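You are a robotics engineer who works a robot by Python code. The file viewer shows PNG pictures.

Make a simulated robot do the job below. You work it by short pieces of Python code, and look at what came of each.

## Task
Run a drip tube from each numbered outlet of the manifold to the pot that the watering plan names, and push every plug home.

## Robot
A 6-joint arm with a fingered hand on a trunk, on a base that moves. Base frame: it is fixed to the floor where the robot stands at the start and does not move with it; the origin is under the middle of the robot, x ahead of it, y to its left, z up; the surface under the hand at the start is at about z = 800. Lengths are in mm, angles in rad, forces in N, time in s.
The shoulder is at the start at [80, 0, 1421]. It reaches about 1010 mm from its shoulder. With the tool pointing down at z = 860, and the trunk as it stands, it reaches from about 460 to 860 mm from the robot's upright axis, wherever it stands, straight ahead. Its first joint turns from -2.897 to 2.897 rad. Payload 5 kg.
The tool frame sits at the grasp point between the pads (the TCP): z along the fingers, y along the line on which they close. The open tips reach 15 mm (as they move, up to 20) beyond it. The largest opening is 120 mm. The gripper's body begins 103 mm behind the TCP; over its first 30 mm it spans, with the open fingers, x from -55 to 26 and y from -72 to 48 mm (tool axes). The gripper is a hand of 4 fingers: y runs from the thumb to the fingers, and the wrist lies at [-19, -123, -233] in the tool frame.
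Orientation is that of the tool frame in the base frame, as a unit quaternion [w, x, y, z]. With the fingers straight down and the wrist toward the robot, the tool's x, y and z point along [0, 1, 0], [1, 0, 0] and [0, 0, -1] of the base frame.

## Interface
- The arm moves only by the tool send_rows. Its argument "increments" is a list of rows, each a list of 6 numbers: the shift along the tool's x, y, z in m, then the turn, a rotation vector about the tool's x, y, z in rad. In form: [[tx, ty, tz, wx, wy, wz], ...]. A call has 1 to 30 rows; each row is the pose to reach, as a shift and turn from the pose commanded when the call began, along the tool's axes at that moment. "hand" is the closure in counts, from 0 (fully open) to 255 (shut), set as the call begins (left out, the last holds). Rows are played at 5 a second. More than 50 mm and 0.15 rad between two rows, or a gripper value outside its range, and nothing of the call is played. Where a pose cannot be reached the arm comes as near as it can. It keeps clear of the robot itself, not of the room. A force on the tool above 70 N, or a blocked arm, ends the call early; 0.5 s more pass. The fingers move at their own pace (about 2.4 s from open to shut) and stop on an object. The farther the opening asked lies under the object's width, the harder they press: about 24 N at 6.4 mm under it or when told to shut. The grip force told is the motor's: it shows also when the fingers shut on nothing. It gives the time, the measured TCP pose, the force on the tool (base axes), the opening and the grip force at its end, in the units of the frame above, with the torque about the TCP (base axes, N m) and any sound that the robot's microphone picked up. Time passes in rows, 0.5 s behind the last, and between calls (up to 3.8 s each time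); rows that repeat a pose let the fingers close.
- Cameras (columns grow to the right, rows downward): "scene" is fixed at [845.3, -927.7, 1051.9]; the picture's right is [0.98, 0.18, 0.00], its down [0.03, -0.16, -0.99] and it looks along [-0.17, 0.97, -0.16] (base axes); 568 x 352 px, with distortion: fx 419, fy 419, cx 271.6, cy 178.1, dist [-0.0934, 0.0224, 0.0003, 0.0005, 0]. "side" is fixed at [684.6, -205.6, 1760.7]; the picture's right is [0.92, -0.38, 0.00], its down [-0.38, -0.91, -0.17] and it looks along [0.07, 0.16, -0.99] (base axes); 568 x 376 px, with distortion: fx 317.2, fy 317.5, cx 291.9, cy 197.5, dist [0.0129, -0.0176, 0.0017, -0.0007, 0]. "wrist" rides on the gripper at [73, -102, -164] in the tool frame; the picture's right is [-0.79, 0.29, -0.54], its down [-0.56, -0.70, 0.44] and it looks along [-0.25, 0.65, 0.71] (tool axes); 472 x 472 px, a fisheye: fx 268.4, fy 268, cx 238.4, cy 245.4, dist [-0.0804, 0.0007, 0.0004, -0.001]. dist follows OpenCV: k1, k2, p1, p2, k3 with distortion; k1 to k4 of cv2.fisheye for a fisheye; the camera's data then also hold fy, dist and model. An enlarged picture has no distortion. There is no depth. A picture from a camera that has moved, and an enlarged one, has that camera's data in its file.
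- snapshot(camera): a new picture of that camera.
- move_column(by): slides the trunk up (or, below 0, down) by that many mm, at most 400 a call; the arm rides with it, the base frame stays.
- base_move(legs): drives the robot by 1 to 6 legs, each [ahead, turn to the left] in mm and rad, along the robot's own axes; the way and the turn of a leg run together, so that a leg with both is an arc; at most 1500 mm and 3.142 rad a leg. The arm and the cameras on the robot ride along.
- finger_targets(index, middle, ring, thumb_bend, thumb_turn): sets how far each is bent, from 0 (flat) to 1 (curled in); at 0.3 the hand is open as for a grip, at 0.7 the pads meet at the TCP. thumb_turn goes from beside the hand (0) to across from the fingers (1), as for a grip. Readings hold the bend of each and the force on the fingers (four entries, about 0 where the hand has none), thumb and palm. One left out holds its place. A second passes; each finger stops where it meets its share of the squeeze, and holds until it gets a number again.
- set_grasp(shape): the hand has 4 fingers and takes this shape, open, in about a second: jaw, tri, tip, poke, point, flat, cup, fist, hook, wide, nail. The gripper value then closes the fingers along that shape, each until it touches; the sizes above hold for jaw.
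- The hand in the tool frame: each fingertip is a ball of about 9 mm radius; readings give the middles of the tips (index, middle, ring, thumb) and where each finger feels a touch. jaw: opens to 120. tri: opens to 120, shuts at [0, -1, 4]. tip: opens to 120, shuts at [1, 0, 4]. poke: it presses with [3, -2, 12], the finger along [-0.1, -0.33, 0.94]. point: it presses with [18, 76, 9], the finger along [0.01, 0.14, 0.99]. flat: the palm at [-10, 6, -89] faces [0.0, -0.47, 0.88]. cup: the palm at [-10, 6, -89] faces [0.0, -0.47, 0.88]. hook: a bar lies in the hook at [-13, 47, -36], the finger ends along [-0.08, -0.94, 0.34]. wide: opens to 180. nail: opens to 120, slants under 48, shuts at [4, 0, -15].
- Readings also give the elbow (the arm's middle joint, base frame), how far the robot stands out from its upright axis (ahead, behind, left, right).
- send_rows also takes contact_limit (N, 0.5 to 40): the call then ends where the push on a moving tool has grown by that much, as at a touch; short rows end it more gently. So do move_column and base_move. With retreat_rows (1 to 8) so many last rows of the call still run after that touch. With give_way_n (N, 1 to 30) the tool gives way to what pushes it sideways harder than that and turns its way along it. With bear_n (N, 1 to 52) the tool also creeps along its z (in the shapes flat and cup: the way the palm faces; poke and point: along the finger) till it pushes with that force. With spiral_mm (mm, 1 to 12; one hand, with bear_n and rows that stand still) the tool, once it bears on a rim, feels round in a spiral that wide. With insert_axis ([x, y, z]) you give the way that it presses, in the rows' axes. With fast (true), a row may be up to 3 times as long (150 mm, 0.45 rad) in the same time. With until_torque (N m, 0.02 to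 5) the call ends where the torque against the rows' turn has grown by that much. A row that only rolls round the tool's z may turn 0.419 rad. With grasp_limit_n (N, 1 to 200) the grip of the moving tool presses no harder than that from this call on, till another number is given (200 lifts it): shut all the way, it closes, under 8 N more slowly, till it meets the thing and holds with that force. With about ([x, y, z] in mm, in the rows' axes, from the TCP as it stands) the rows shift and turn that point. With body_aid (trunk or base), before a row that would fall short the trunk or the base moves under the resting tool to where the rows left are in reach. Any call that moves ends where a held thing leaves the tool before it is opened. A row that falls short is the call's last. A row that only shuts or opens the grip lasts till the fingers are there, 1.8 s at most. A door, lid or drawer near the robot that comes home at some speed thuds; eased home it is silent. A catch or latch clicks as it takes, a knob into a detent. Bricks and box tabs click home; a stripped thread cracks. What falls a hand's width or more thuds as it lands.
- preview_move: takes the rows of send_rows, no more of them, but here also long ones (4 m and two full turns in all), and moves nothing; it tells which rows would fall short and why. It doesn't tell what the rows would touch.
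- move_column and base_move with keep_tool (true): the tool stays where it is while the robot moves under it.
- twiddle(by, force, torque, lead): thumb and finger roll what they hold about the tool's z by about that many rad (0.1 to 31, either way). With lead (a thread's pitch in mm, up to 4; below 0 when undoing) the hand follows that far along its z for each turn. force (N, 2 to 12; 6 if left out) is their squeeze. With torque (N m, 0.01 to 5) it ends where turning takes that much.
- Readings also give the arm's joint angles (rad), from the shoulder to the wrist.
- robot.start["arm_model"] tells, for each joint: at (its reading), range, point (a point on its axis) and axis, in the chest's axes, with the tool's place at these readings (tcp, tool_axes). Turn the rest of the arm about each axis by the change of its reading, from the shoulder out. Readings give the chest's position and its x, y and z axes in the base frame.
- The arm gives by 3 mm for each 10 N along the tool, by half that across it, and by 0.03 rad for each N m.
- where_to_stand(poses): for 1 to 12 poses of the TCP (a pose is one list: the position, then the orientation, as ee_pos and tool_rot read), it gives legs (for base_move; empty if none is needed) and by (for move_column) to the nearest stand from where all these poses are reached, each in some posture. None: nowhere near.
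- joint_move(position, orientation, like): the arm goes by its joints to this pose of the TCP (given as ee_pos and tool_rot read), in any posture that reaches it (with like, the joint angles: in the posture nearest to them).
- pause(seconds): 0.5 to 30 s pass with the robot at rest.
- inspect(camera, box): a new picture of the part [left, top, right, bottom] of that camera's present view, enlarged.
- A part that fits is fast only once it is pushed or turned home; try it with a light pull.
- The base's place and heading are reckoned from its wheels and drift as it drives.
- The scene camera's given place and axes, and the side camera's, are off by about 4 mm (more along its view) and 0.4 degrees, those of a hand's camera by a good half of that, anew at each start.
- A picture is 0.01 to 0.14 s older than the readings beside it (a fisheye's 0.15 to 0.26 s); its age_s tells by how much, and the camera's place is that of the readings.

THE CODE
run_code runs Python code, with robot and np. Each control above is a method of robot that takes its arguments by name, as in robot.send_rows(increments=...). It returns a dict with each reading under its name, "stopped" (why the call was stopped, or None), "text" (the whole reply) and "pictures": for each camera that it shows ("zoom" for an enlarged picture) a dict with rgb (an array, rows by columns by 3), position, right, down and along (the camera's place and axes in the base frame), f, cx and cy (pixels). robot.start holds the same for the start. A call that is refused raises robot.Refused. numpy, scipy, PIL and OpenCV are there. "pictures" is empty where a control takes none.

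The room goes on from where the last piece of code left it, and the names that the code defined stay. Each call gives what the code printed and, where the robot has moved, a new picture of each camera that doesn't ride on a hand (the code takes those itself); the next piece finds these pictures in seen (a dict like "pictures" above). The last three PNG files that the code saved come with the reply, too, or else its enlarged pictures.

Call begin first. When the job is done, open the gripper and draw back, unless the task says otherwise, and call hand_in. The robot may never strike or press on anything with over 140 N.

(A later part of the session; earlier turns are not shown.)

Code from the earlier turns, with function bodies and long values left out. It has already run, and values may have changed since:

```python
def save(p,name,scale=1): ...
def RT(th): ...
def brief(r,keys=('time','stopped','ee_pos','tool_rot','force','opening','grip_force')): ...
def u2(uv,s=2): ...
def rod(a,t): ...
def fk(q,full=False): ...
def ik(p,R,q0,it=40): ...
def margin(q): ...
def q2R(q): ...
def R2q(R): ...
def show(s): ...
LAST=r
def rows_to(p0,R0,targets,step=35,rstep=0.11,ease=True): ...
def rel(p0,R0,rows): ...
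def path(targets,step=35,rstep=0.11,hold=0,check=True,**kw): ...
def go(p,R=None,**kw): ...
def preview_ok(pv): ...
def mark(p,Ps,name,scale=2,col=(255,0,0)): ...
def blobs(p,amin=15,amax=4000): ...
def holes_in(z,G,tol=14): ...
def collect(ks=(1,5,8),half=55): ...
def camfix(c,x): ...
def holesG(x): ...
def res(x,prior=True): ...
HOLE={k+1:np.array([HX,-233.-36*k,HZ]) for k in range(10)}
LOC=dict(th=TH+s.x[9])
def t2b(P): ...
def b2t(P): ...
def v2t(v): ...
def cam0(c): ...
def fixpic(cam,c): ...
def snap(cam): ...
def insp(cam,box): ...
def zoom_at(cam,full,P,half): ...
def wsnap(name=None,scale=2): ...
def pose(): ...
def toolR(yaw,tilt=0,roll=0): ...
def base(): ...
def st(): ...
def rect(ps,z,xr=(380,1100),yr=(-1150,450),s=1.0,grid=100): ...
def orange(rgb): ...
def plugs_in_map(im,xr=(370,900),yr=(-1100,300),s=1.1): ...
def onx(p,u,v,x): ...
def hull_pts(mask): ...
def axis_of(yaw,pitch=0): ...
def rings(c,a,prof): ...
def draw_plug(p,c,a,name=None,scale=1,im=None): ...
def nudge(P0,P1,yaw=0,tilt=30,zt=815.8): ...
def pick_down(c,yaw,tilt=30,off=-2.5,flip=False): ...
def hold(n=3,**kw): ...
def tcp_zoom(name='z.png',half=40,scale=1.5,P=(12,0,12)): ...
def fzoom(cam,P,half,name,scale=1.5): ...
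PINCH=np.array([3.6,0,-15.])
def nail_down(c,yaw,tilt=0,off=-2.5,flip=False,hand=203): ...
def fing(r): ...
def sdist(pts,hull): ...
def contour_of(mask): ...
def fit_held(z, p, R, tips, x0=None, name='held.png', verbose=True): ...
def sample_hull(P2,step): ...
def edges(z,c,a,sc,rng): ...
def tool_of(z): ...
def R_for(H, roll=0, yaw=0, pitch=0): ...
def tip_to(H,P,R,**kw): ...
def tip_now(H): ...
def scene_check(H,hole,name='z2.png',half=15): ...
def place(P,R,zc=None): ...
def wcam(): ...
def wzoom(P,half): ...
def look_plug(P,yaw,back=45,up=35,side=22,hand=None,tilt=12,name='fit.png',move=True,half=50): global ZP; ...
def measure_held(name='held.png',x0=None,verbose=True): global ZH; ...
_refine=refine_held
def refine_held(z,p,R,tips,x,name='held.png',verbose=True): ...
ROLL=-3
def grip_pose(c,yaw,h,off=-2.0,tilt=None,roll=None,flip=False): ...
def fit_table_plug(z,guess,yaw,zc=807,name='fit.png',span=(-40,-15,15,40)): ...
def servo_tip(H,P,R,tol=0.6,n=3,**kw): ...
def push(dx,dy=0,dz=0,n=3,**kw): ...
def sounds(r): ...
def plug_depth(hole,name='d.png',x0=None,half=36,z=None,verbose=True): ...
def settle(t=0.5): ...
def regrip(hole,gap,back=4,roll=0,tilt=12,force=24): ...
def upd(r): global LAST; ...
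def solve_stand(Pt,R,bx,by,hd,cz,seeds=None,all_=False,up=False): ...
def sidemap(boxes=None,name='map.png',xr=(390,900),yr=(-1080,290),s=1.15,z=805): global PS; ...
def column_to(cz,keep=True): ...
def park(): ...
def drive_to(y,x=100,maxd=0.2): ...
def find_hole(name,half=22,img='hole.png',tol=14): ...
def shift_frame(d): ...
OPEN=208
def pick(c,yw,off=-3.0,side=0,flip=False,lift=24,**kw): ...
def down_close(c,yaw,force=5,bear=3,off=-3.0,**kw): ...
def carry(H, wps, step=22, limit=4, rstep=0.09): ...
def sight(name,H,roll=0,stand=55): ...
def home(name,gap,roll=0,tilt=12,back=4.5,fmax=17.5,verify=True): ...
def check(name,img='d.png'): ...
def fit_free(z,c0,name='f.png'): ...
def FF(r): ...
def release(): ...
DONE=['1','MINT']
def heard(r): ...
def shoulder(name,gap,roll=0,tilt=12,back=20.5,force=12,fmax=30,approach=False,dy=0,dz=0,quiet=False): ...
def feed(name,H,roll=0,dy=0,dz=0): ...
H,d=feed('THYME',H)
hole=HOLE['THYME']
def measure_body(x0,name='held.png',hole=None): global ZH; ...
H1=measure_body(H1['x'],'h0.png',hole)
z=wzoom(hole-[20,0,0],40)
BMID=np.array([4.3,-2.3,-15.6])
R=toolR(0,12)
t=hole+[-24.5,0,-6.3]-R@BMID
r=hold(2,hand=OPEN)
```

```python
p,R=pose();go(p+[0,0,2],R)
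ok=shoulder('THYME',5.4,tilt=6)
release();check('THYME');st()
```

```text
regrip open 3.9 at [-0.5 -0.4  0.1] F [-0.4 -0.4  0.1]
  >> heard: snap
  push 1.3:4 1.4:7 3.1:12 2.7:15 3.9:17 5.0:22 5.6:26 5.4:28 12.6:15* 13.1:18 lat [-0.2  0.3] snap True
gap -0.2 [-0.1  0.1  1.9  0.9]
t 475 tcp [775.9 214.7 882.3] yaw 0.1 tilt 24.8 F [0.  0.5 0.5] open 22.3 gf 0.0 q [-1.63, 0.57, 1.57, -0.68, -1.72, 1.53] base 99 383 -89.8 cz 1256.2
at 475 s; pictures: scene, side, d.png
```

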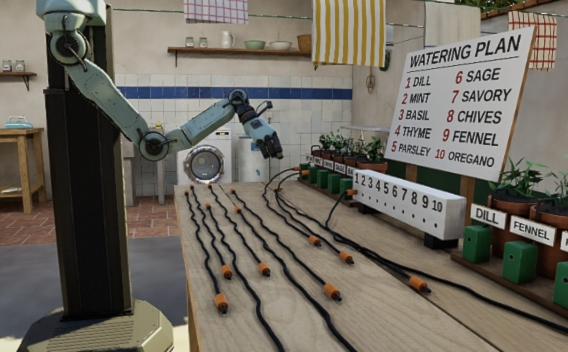

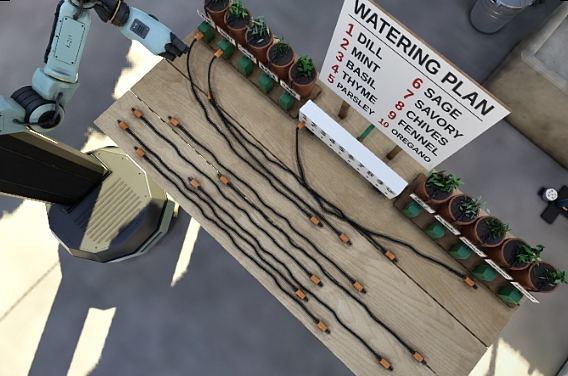

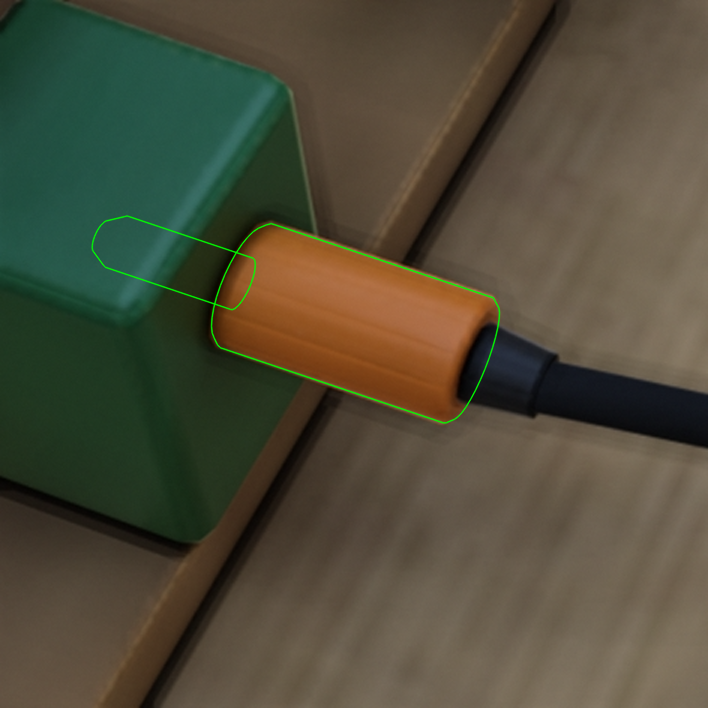

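```python
DONE.append('THYME')
def park():
    p,R=pose();bx,by,_=base()
    if p[0]<400: return
    go([min(p[0],740),p[1],max(p[2],880)],R,step=30)
    column_to(1290)
    path([(np.array([600,by-330,890.]),toolR(25,15)),(np.array([360,by-600,900.]),toolR(0,15))],step=45,rstep=0.13)
park();drive_to(-190);sidemap();
```

```text
base [ 100.5 -190.5  -89.5]
[(832, -906, 92, 319), (728, 64, 50, 145), (733, -688, 89, 287), (679, -556, 89, 272), (659, -456, 92, 276), (602, -677, 91, 278), (590, 81, 90, 285), (572, -924, 91, 293), (562, -168, 90, 284), (532, -572, 89, 280), (530, 187, 91, 316), (496, -865, 89, 285), (494, -110, 93, 295), (472, 190, 90, 312), (473, -569, 89, 267), (450, -673, 87, 276), (448, 85, 89, 313)]
at 484 s; pictures: scene, side, map.png
```

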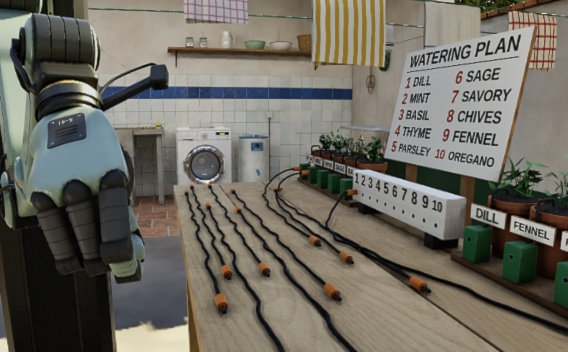

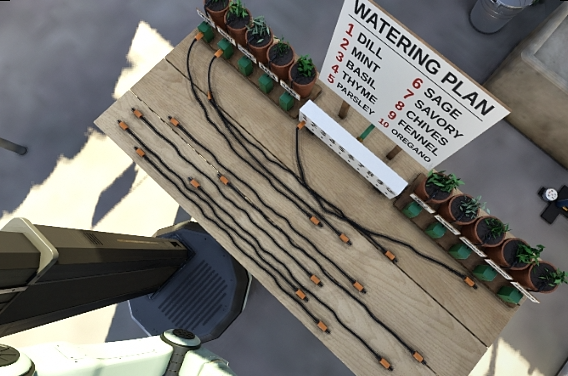

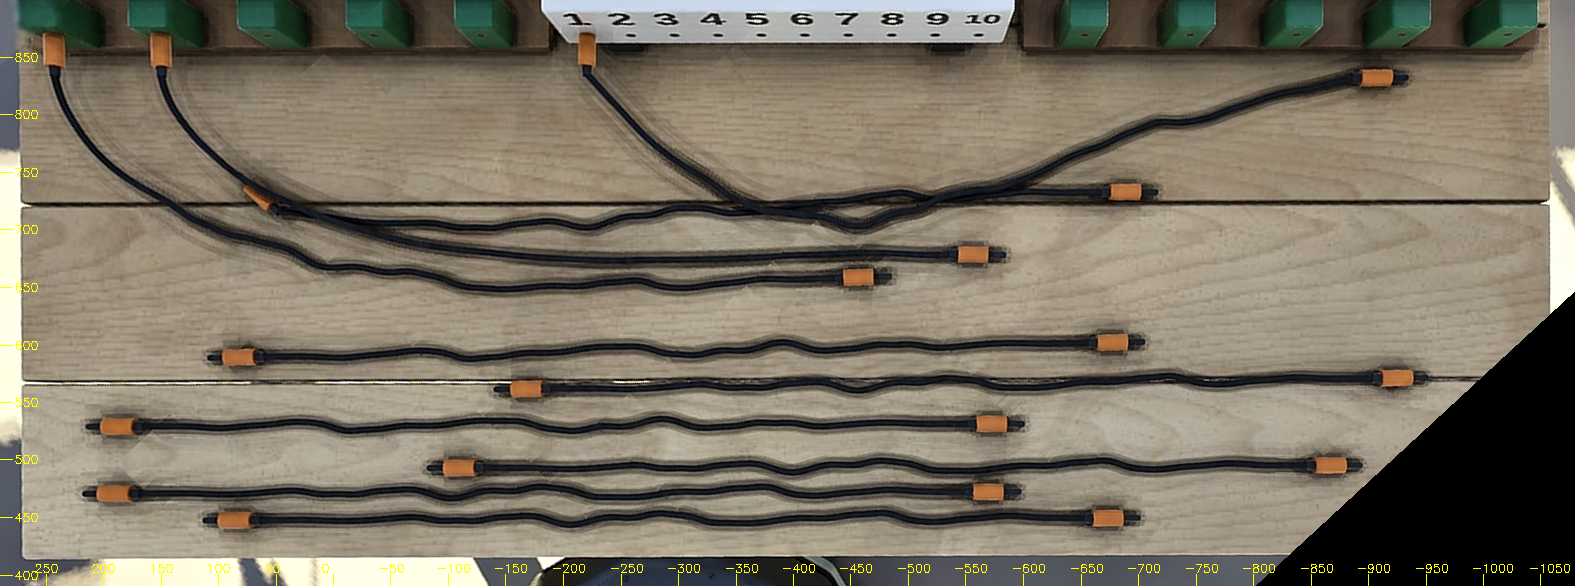

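```python
def qnow(): return np.array(LAST['joint angles'],float)
def ik_path(targets,cz=None,by=None,q0=None):
    bx,by0,hd=base();by=by0 if by is None else by;cz=LAST['chest position'][2] if cz is None else cz
    Rb=RT(np.radians(hd));q=qnow() if q0 is None else q0;out=[]
    for p,R in targets:
        q,ok=ik(Rb.T@(p-[bx,by,cz]),Rb.T@R,q,40)
        m=min(margin(q),q[3]-0.3) if ok else -1
        out.append(round(float(m),2))
    return out
def flipR(yaw,tilt=-8,roll=ROLL): return toolR(yaw+180,tilt,roll)
def flip_t(x,y,z,yaw): R=flipR(yaw);return np.array([x,y,z+3.5])-R@PINCH,R
WP=[(679,-556,807,-90),(679,-556,840,-90),(660,-500,930,-80),(640,-350,950,-50),(640,-220,940,-10),(700,-150,880,10),(755,-140,807,15)]
for cz in (1250,1300,1350,1400): print(cz,ik_path([flip_t(*w) for w in WP],cz))
column_to(1330)
path([(np.array([560,-600,890.]),toolR(50,10))],step=45,rstep=0.13)
c,yw,e=look_plug([679,-556],90,hand=OPEN,tilt=5);print(c,yw,e);st()
```

```text
1250 [0.61, 0.53, 0.24, 0.05, -1.0, 0.05, 0.29]
1300 [0.74, 0.65, 0.36, 0.16, 0.02, 0.14, 0.32]
1350 [0.87, 0.78, 0.48, 0.27, 0.11, 0.23, -1.0]
1400 [0.99, 0.91, 0.6, 0.39, 0.21, 0.33, -1.0]
[ 682.  -540.8  807. ] 89.79544873448253 0.12482954889143473
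t 490 tcp [ 655.1 -600.8  842. ] yaw 90.0 tilt 4.9 F [-0.4 -1.1  0.6] open 22.3 gf 0.2 q [-0.86, 0.53, 1.38, 0.46, -1.44, -0.63] base 100 -190 -89.4 cz 1328.9
at 490 s; pictures: scene, side, fit.png
```

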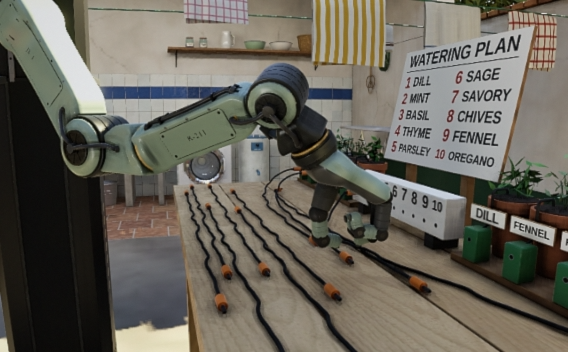

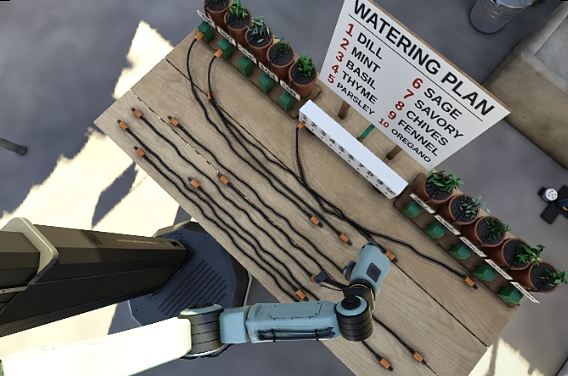

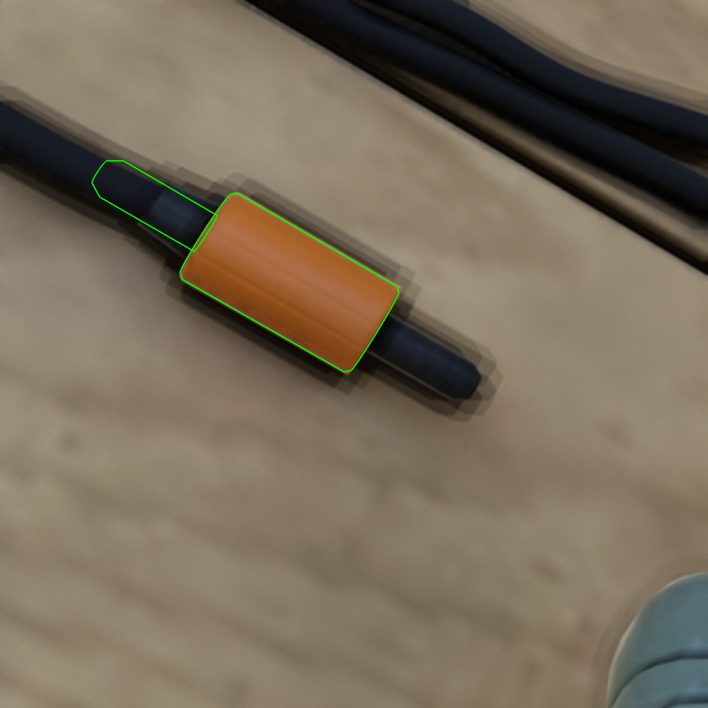

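```python
def reloc(c,mp):
    d=np.array([c[0]-mp[0],c[1]-mp[1],0.]);shift_frame(d);return c-d
c=reloc(c,[679,-556])
pick(c,yw-180,flip=True,tilt=-8,off=-2)
r=hold(3,hand=255,grasp_limit_n=11);fing(r);print(r['grip_force'])
z=tcp_zoom('z0.png',P=(5,0,-10))
r=path([flip_t(*w) for w in [(660,-500,930,-80),(640,-350,945,-50),(640,-230,925,-12)]],step=25,rstep=0.09);st();fing(r)
z=tcp_zoom('z1.png',P=(5,0,-10))
```

```text
down: pinch height 810.1 [None, None, None, [5.1, -19.7, -7.2]]
  ff [3.2, 0.1, 0.0, 0.1, 3.0, 0.1] tips [6.0, 12.0, -14.4] [3.5, -16.4, -17.2] touch [[5.0, 4.9, -14.7], None, None, [3.8, -8.2, -15.0]]
  opening 9.3
  ff [9.5, 0.0, 0.1, 0.1, 9.3, 0.0] tips [5.3, 10.8, -14.0] [2.6, -14.5, -16.4] touch [[5.0, 4.9, -13.7], None, None, [4.1, -7.7, -14.5]]
10.9
t 505 tcp [ 646.5 -231.7  914.7] yaw 167.9 tilt -7.8 F [-0.2  0.3  1.2] open 6.0 gf 11.2 q [-1.42, 0.45, 1.72, 0.73, -1.89, -1.21] base 98 -205 -89.4 cz 1328.9
  ff [8.4, 0.0, 0.0, 0.0, 9.2, 0.1] tips [5.3, 10.8, -14.0] [2.6, -14.5, -16.4] touch [[4.1, 5.6, -12.2], None, None, [3.5, -7.4, -13.7]]
at 505 s; pictures: scene, side, z0.png, z1.png
```

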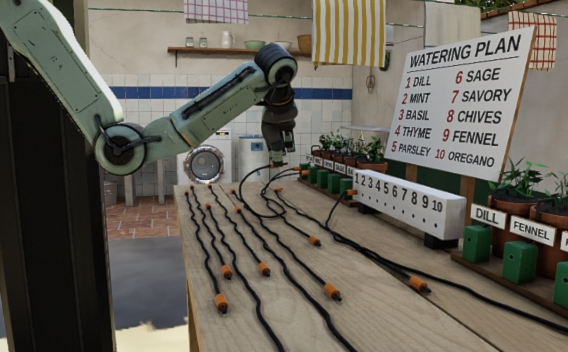

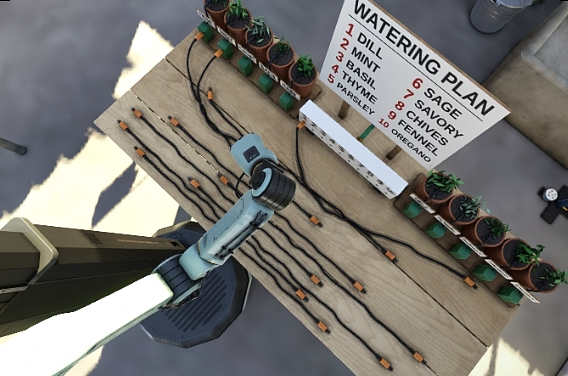

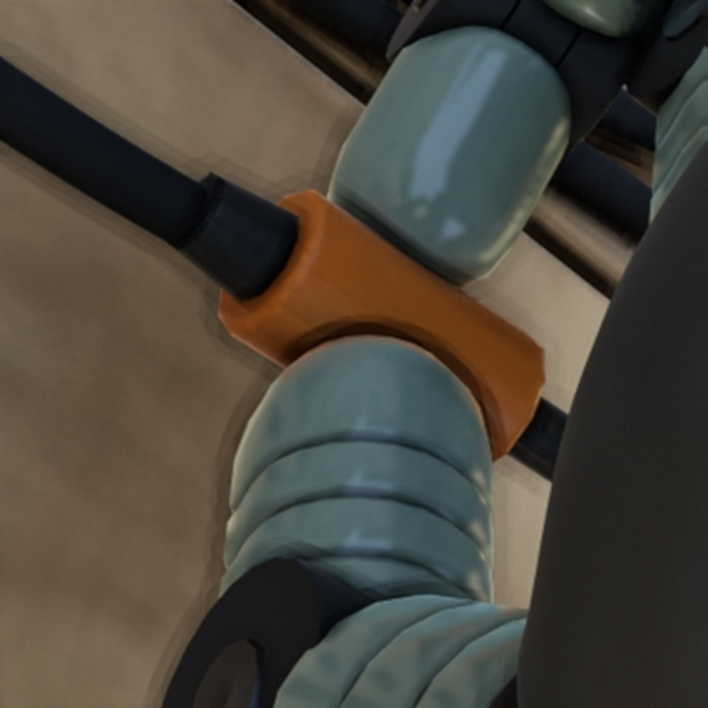

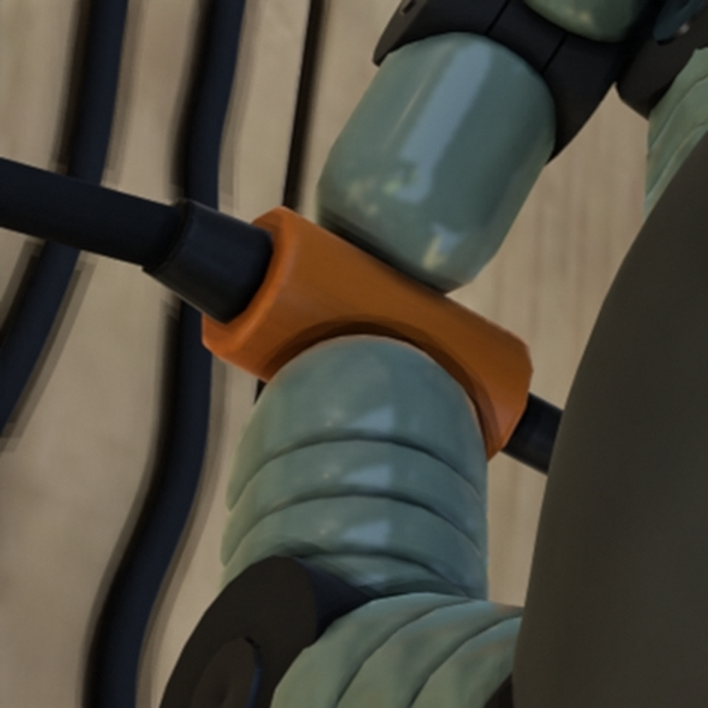

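```python
def lay(x,y,yaw,via=()):
    tg=[flip_t(*w) for w in via]+[flip_t(x,y,822,yaw)]
    path(tg,step=22,rstep=0.09)
    r=go(*flip_t(x,y,803,yaw),step=2,contact_limit=2.2);print('  laid at',pose()[0]+pose()[1]@PINCH)
    r=hold(3,hand=OPEN);p,R=pose();go(p+[0,0,12],R,step=4);go(p+[0,0,60],R,step=20)
column_to(1290)
lay(758,-165,12,via=[(700,-175,880,8)]);st()
path([(np.array([680,-260,880.]),toolR(90,10)),(np.array([660,-280,880.]),toolR(20,20))],step=40,rstep=0.13);settle()
w=wsnap('w.png');save(rect([w,snap('side')][:1],805,(560,880),(-360,60),2.5,20),'r.png')
```

```text
laid at [ 758.2 -165.1  815.2]
t 517 tcp [ 761.8 -166.4  859.1] yaw -167.7 tilt -8.2 F [-0.2 -0.4 -0.6] open 24.1 gf 0.1 q [-1.54, 0.88, 0.87, 0.72, -1.75, -1.72] base 98 -205 -89.4 cz 1291.3
at 523 s; pictures: scene, side, w.png, r.png
```

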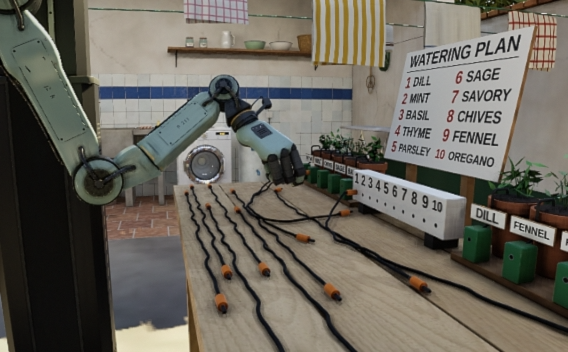

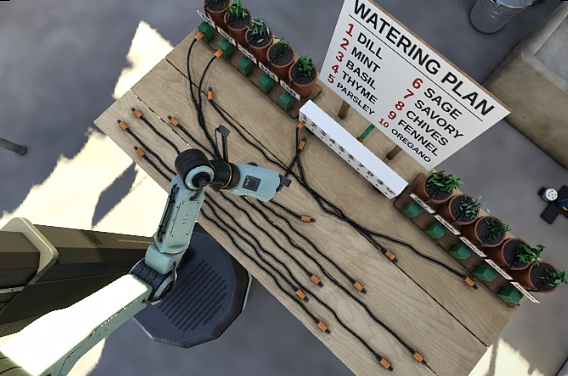

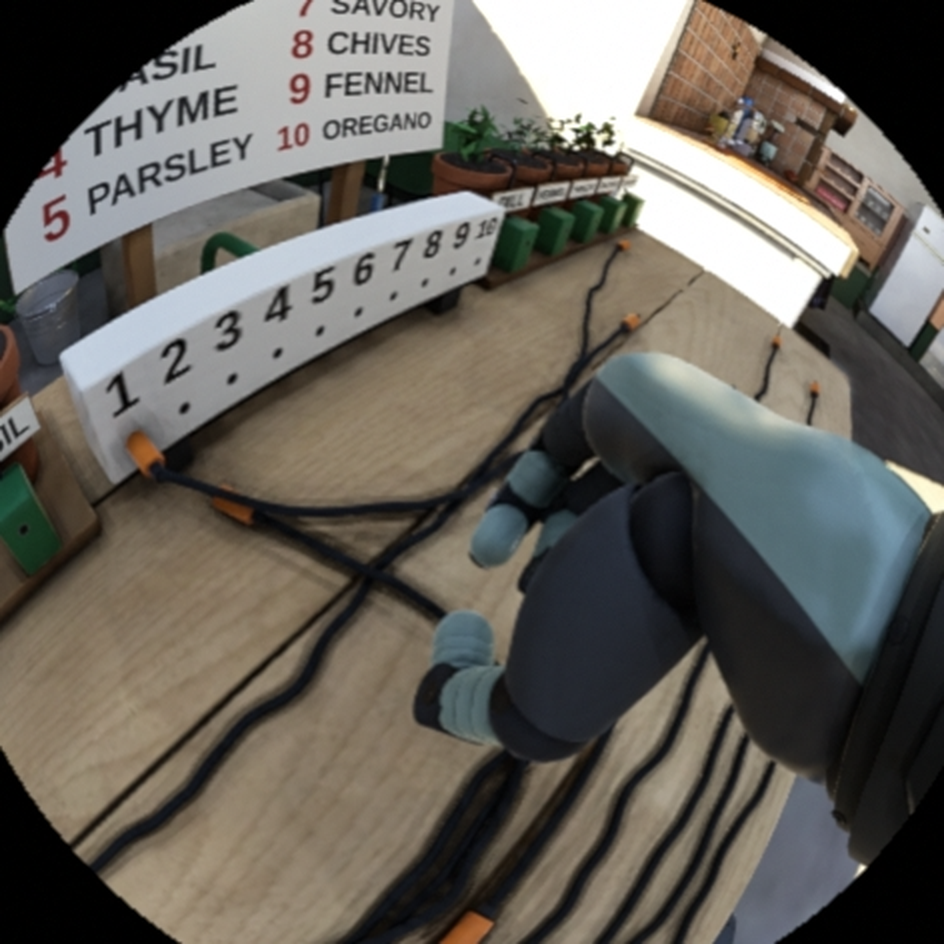

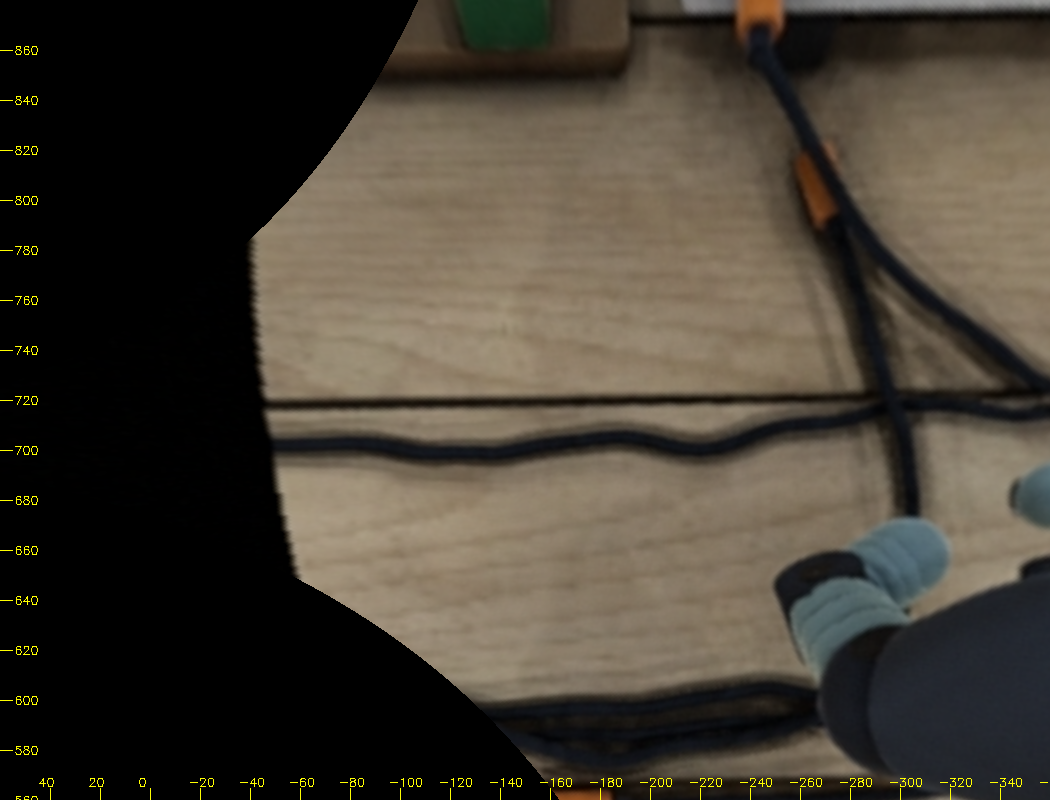

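```python
def relocalize(names):
    A=[];B=[]
    for n in names:
        try: B.append(find_hole(n,half=18,img=None,tol=16));A.append(HOLE[n])
        except RuntimeError as e: print(n,e)
    A=np.array(A);B=np.array(B)
    if len(A)>1 and np.ptp(A[:,1])>140:
        dth=-np.polyfit(A[:,1],B[:,0]-A[:,0],1)[0]
    else: dth=0.
    bb=t2b(B[0]);LOC['th']+=dth;LOC['off']=bb-RT(LOC['th'])@A[0];LOC['off'][2]=0
    print('  dth %.2f deg'%np.degrees(dth),'base',np.round(base(),1))
relocalize([2,5,8])
go([640,-230,900],toolR(20,5));settle()
z=wzoom([750,-260,805],100);save(rect([wsnap(),z],807,(640,860),(-380,-100),3.5,20),'r.png')
sidemap([[200,60,400,220],[150,60,300,180]],xr=(430,880),yr=(-600,260),s=1.6);
```

```text
hole 2 [-2.6 -0.2  0. ] size 7.8 ray [0.68, -0.28, -0.67]
  hole 5 [-1.  -0.3  0. ] size 7.6 ray [0.6, -0.55, -0.59]
  hole 8 [ 0.5 -0.8  0. ] size 7.8 ray [0.5, -0.71, -0.49]
  dth 0.81 deg base [ 101.1 -194.5  -90.2]
PREVIEW: would fall short: row 3 (row 3: joint 5 at its end (1 is at the shoulder); short by 5.0 mm and 0.017 rad; the last pose is in reach with the trunk moved by 50.0 mm; with body_aid the robot looks for a place from which the rows are in reach)
fingertips at the last pose, as now bent (base frame): [[693.0, 44.0, 915.0], [661.0, 48.0, 954.0], [643.0, 34.0, 962.0], [661.0, 73.0, 915.0]]
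Traceback (most recent call last):
  File "code65", line 14, in <module>
    go([640,-230,900],toolR(20,5));settle()
    ~~^^^^^^^^^^^^^^^^^^^^^^^^^^^^
  File "code10", line 35, in go
    return path([(np.array(p,float),R)],**kw)
  File "code10", line 28, in path
    if not preview_ok(pv): print('PREVIEW:',pv['text']);raise RuntimeError('unreachable')
                                                        ^^^^^^^^^^^^^^^^^^^^^^^^^^^^^^^^^
RuntimeError: unreachable
at 523 s; pictures: scene, side, 734_zoom.png, 735_zoom.png, 736_zoom.png
```

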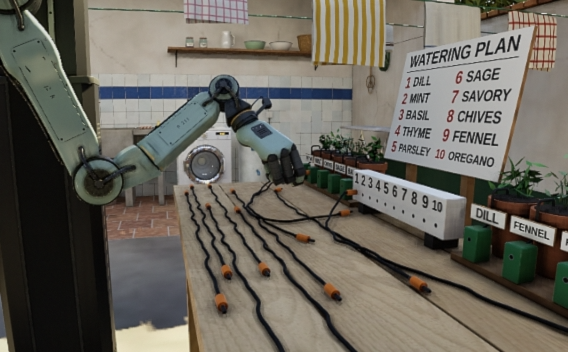

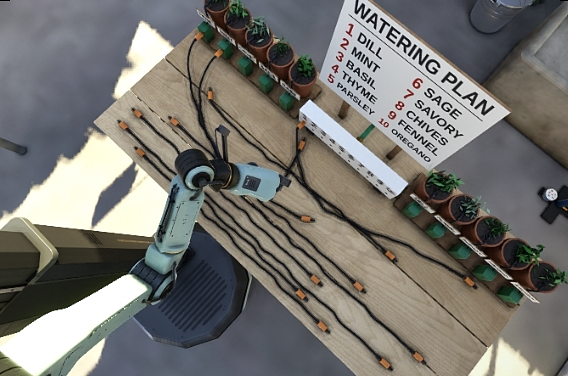

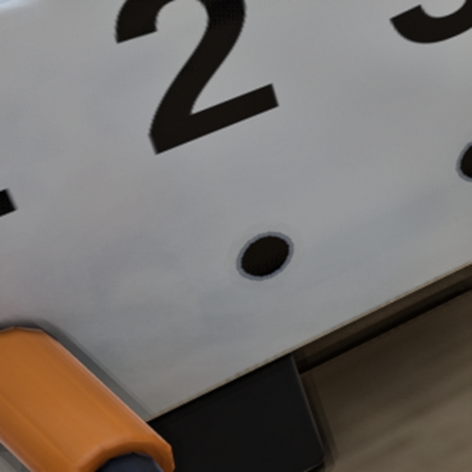

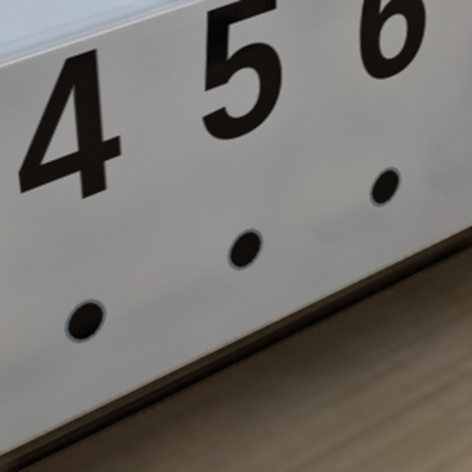

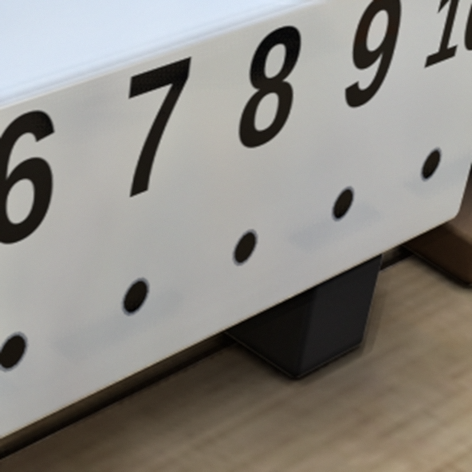

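```python
def best_cz(rows):
    cz0=LAST['chest position'][2];smp=rows[::max(1,len(rows)//6)]+[rows[-1]];best=None
    for cz in sorted(range(1170,1481,30),key=lambda c:abs(c-cz0)):
        m=min(ik_path([pose()]+smp,cz))
        if best is None or m>best[0]+0.02: best=(m,cz)
        if m>0.15: break
    return best
def path(targets,step=35,rstep=0.11,hold=0,check=True,auto=True,**kw):
    p0,R0=pose();rows=rows_to(p0,R0,targets,step,rstep);rows+= [rows[-1]]*hold
    i=0;tried=0
    while i<len(rows):
        n=24
        while True:
            ch=rows[i:i+n];inc=rel(p0,R0,ch)
            if not check: break
            pv=robot.preview_move(increments=inc)
            if preview_ok(pv): break
            m,cz=best_cz(ch) if auto and tried<4 else (-1,0)
            if m>0.02 and abs(cz-LAST['chest position'][2])>10:
                tried+=1;print('  trunk ->',cz);column_to(cz);continue
            if n>4 and len(ch)>4 and auto: n=max(4,len(ch)//2);continue
            print('PREVIEW:',pv['text'].split('\n')[0]);raise RuntimeError('unreachable')
        r=upd(robot.send_rows(increments=inc,**kw))
        if r['stopped']: return r
        p0,R0=ch[-1];i+=len(ch)
    return r
def park():
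    p,R=pose();bx,by,_=base()
    if p[0]<400: return
    go([min(p[0],740),p[1],max(p[2],880)],R,step=30)
    column_to(1320)
    y=max(by-560,-930)
    path([(np.array([600,max(by-330,-900),890.]),toolR(25,15)),(np.array([370,y,900.]),toolR(0,15))],step=45,rstep=0.13)
park();sidemap();
```

```text
[(832, -906, 90, 310), (807, -267, 20, 282), (731, 63, 49, 345), (733, -688, 91, 277), (644, -433, 118, 298), (602, -676, 92, 279), (590, 82, 91, 286), (572, -924, 91, 293), (560, -168, 91, 302), (532, -572, 91, 288), (530, 187, 91, 316), (496, -865, 88, 282), (494, -110, 93, 293), (472, 190, 92, 303), (473, -569, 90, 265), (451, -673, 87, 268), (448, 85, 89, 312)]
at 528 s; pictures: scene, side, map.png
```

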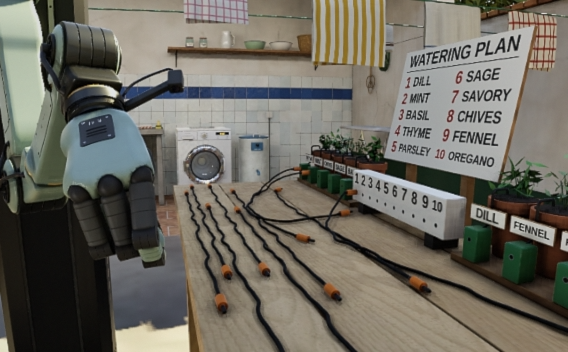

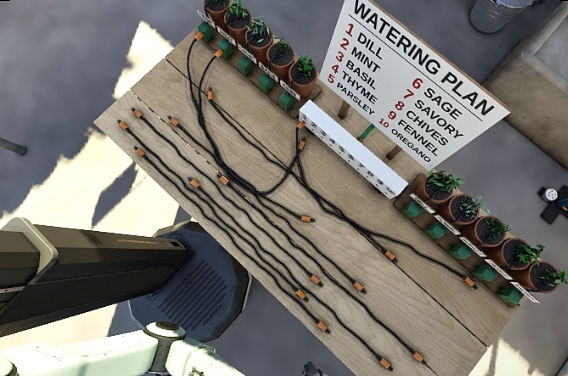

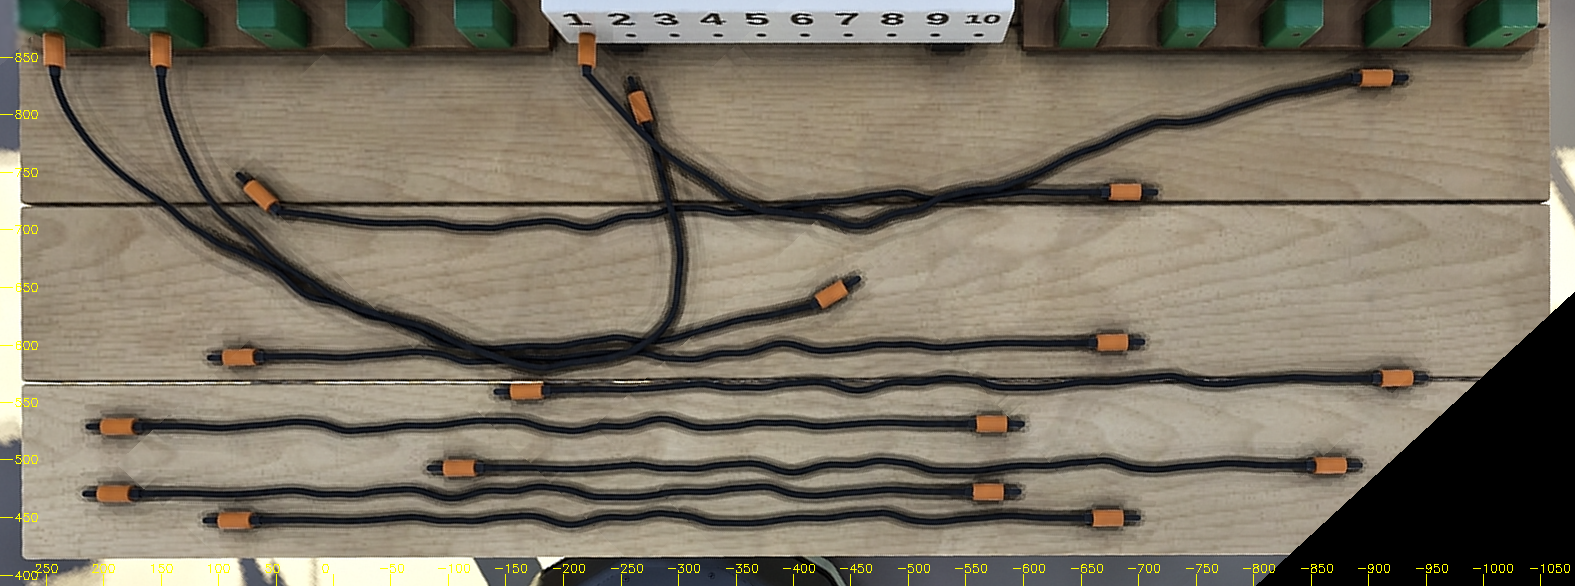

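```python
def straddle(x,y,yaw,h,tilt=3,hand=195):
    path([grip_pose([x,y],yaw,45,0,tilt=tilt,roll=0)],step=40,rstep=0.12,hand=hand)
    r=go(*grip_pose([x,y],yaw,14,0,tilt=tilt,roll=0),step=12)
    r=go(*grip_pose([x,y],yaw,h,0,tilt=tilt,roll=0),step=2.5,contact_limit=3);print('  straddle at',pose()[0]+pose()[1]@PINCH,r['stopped'] is not None)
def slide(x,y,yaw,h,tilt=3,step=8,limit=5):
    r=go(*grip_pose([x,y],yaw,h,0,tilt=tilt,roll=0),step=step,rstep=0.06,contact_limit=limit);print('  slid to',pose()[0]+pose()[1]@PINCH,FF(r),r['stopped'] is not None)
def wmap(P,r=120,name='r.png',s=3.5,z=807):
    settle();w=wsnap();zz=wzoom([P[0],P[1],z],90)
    save(rect([w,zz],z,(P[0]-r,P[0]+r),(P[1]-r*1.3,P[1]+r*1.3),s,20),name)
path([(np.array([600,-400,880.]),toolR(10,5))],step=45)
straddle(678,-301,0,3.5)
slide(678,-190,10,3.5)
wmap([760,-180]);wsnap('w.png');
```

```text
straddle at [ 681.8 -300.3  814.9] False
  slid to [ 676.5 -191.2  812.9] [ 0.4 -1.  -0.6] False
at 539 s; pictures: scene, side, r.png, w.png
```

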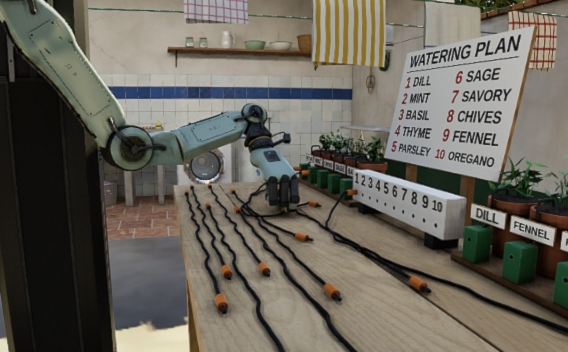

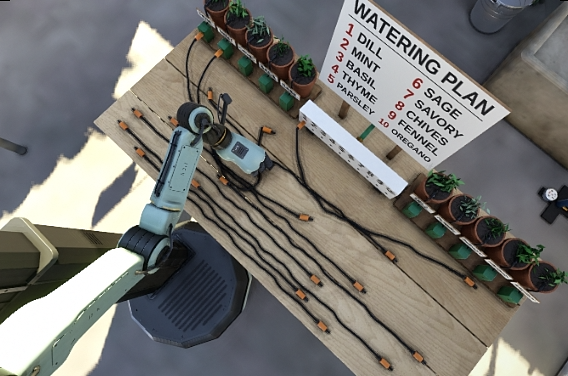

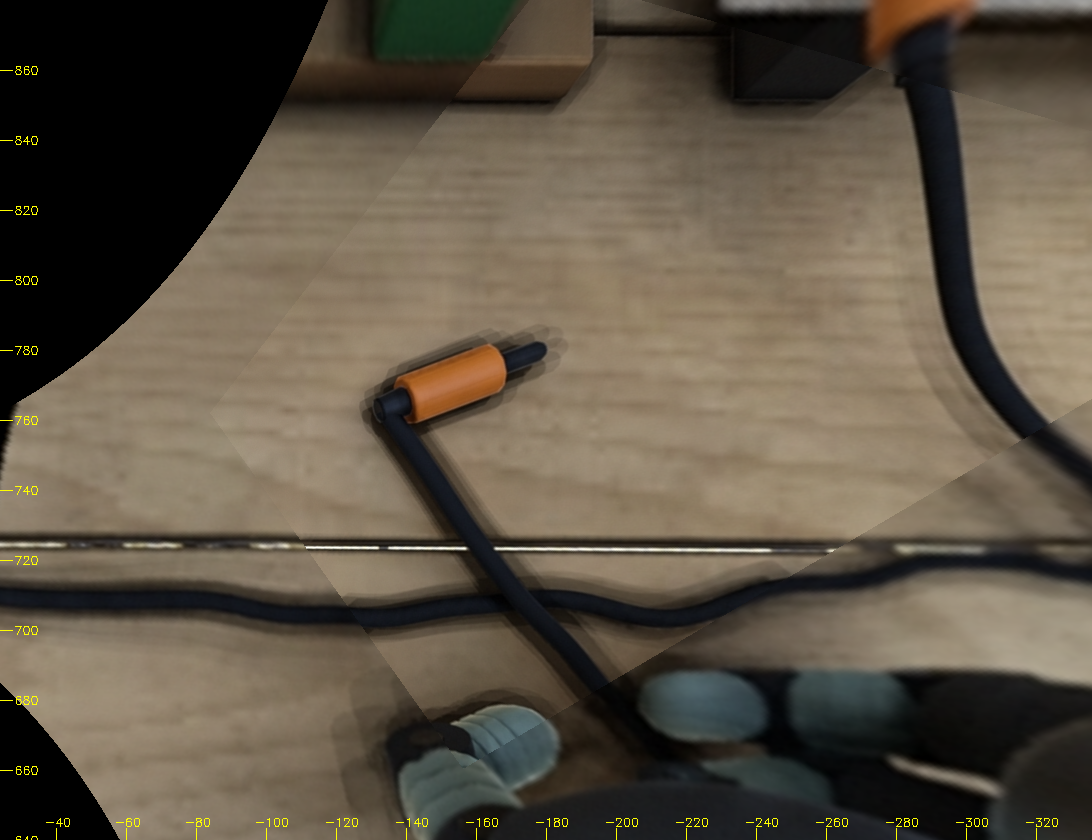

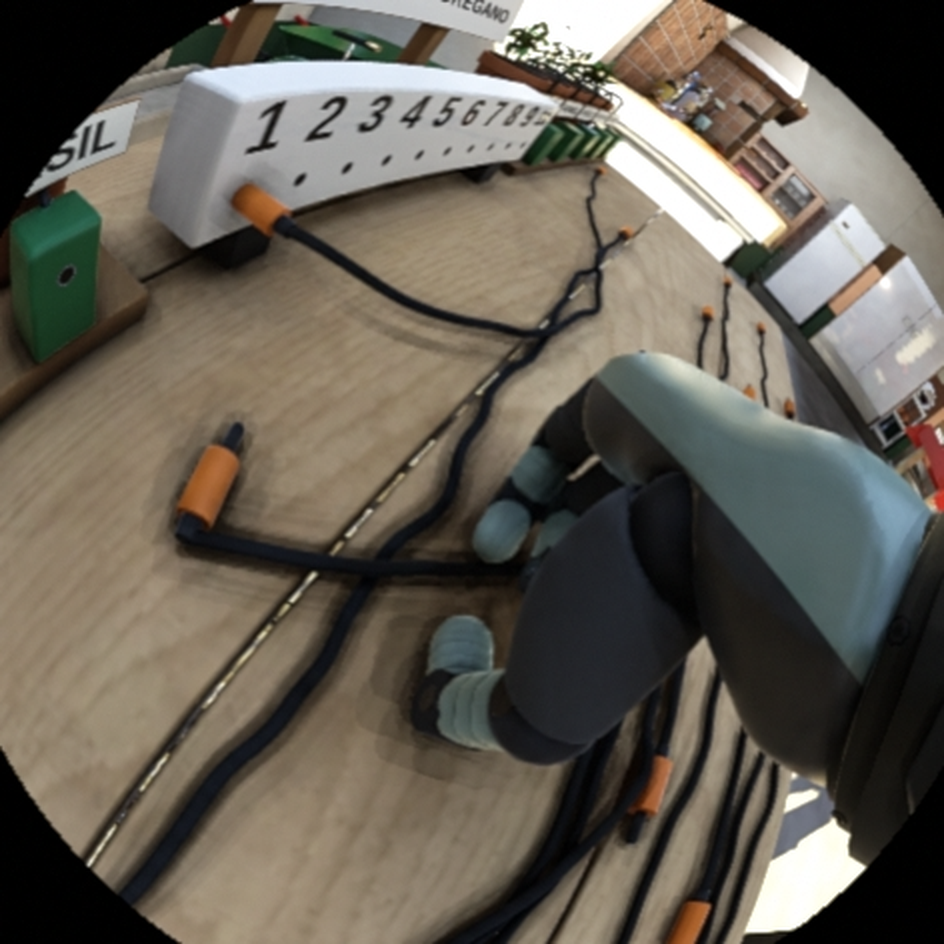

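```python
slide(678,-205,10,3.5,step=3)
p,R=pose();go(p+[0,0,12],R,step=3);go(p+[10,0,50],toolR(10,12),step=15)
wmap([760,-190])
c,yw,e=look_plug([771,-160],-70,move=False,half=60);print(c,yw,e)
```

```text
slid to [ 676.8 -204.   814. ] [ 0.2  0.  -0.7] False
[ 797.5 -211.9  807. ] -113.5826109207984 0.2479740382312718
at 548 s; pictures: scene, side, r.png, fit.png
```

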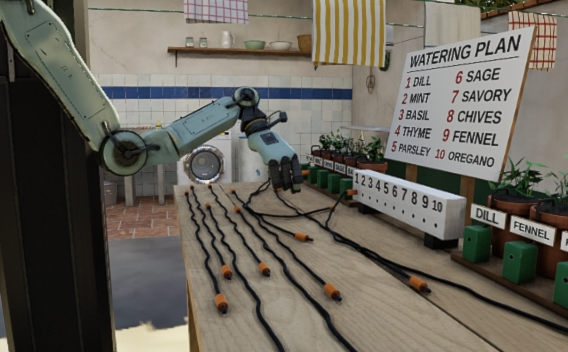

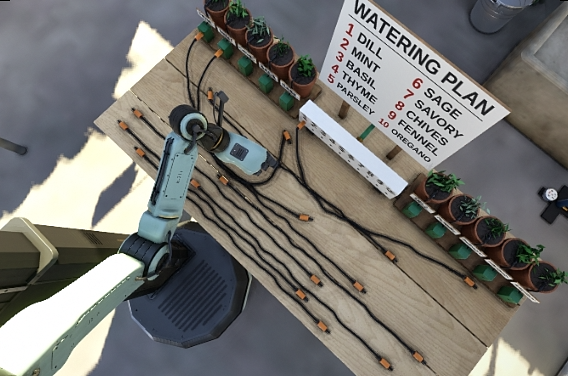

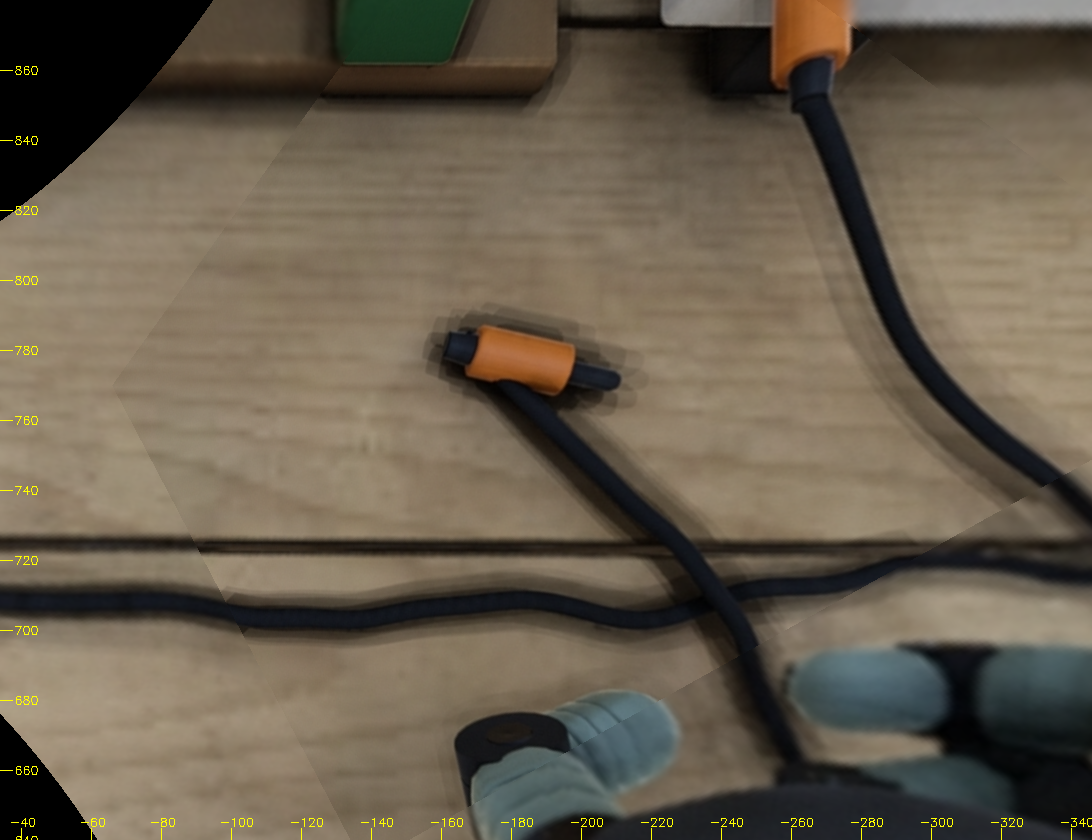

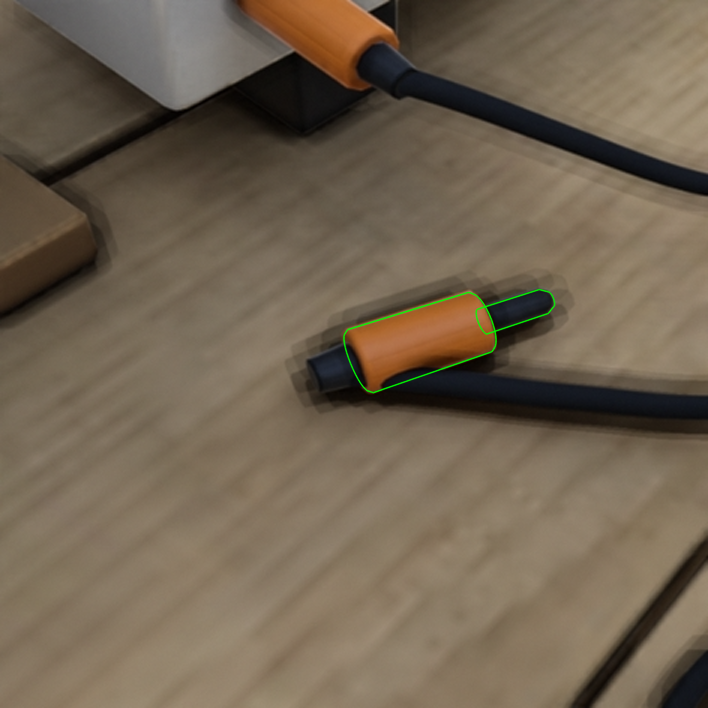

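```python
settle(4)
wmap([760,-230])
zs=fzoom('scene',[790,-240,815],22,'s.png')
```

```text
at 555 s; pictures: scene, side, r.png, s.png
```

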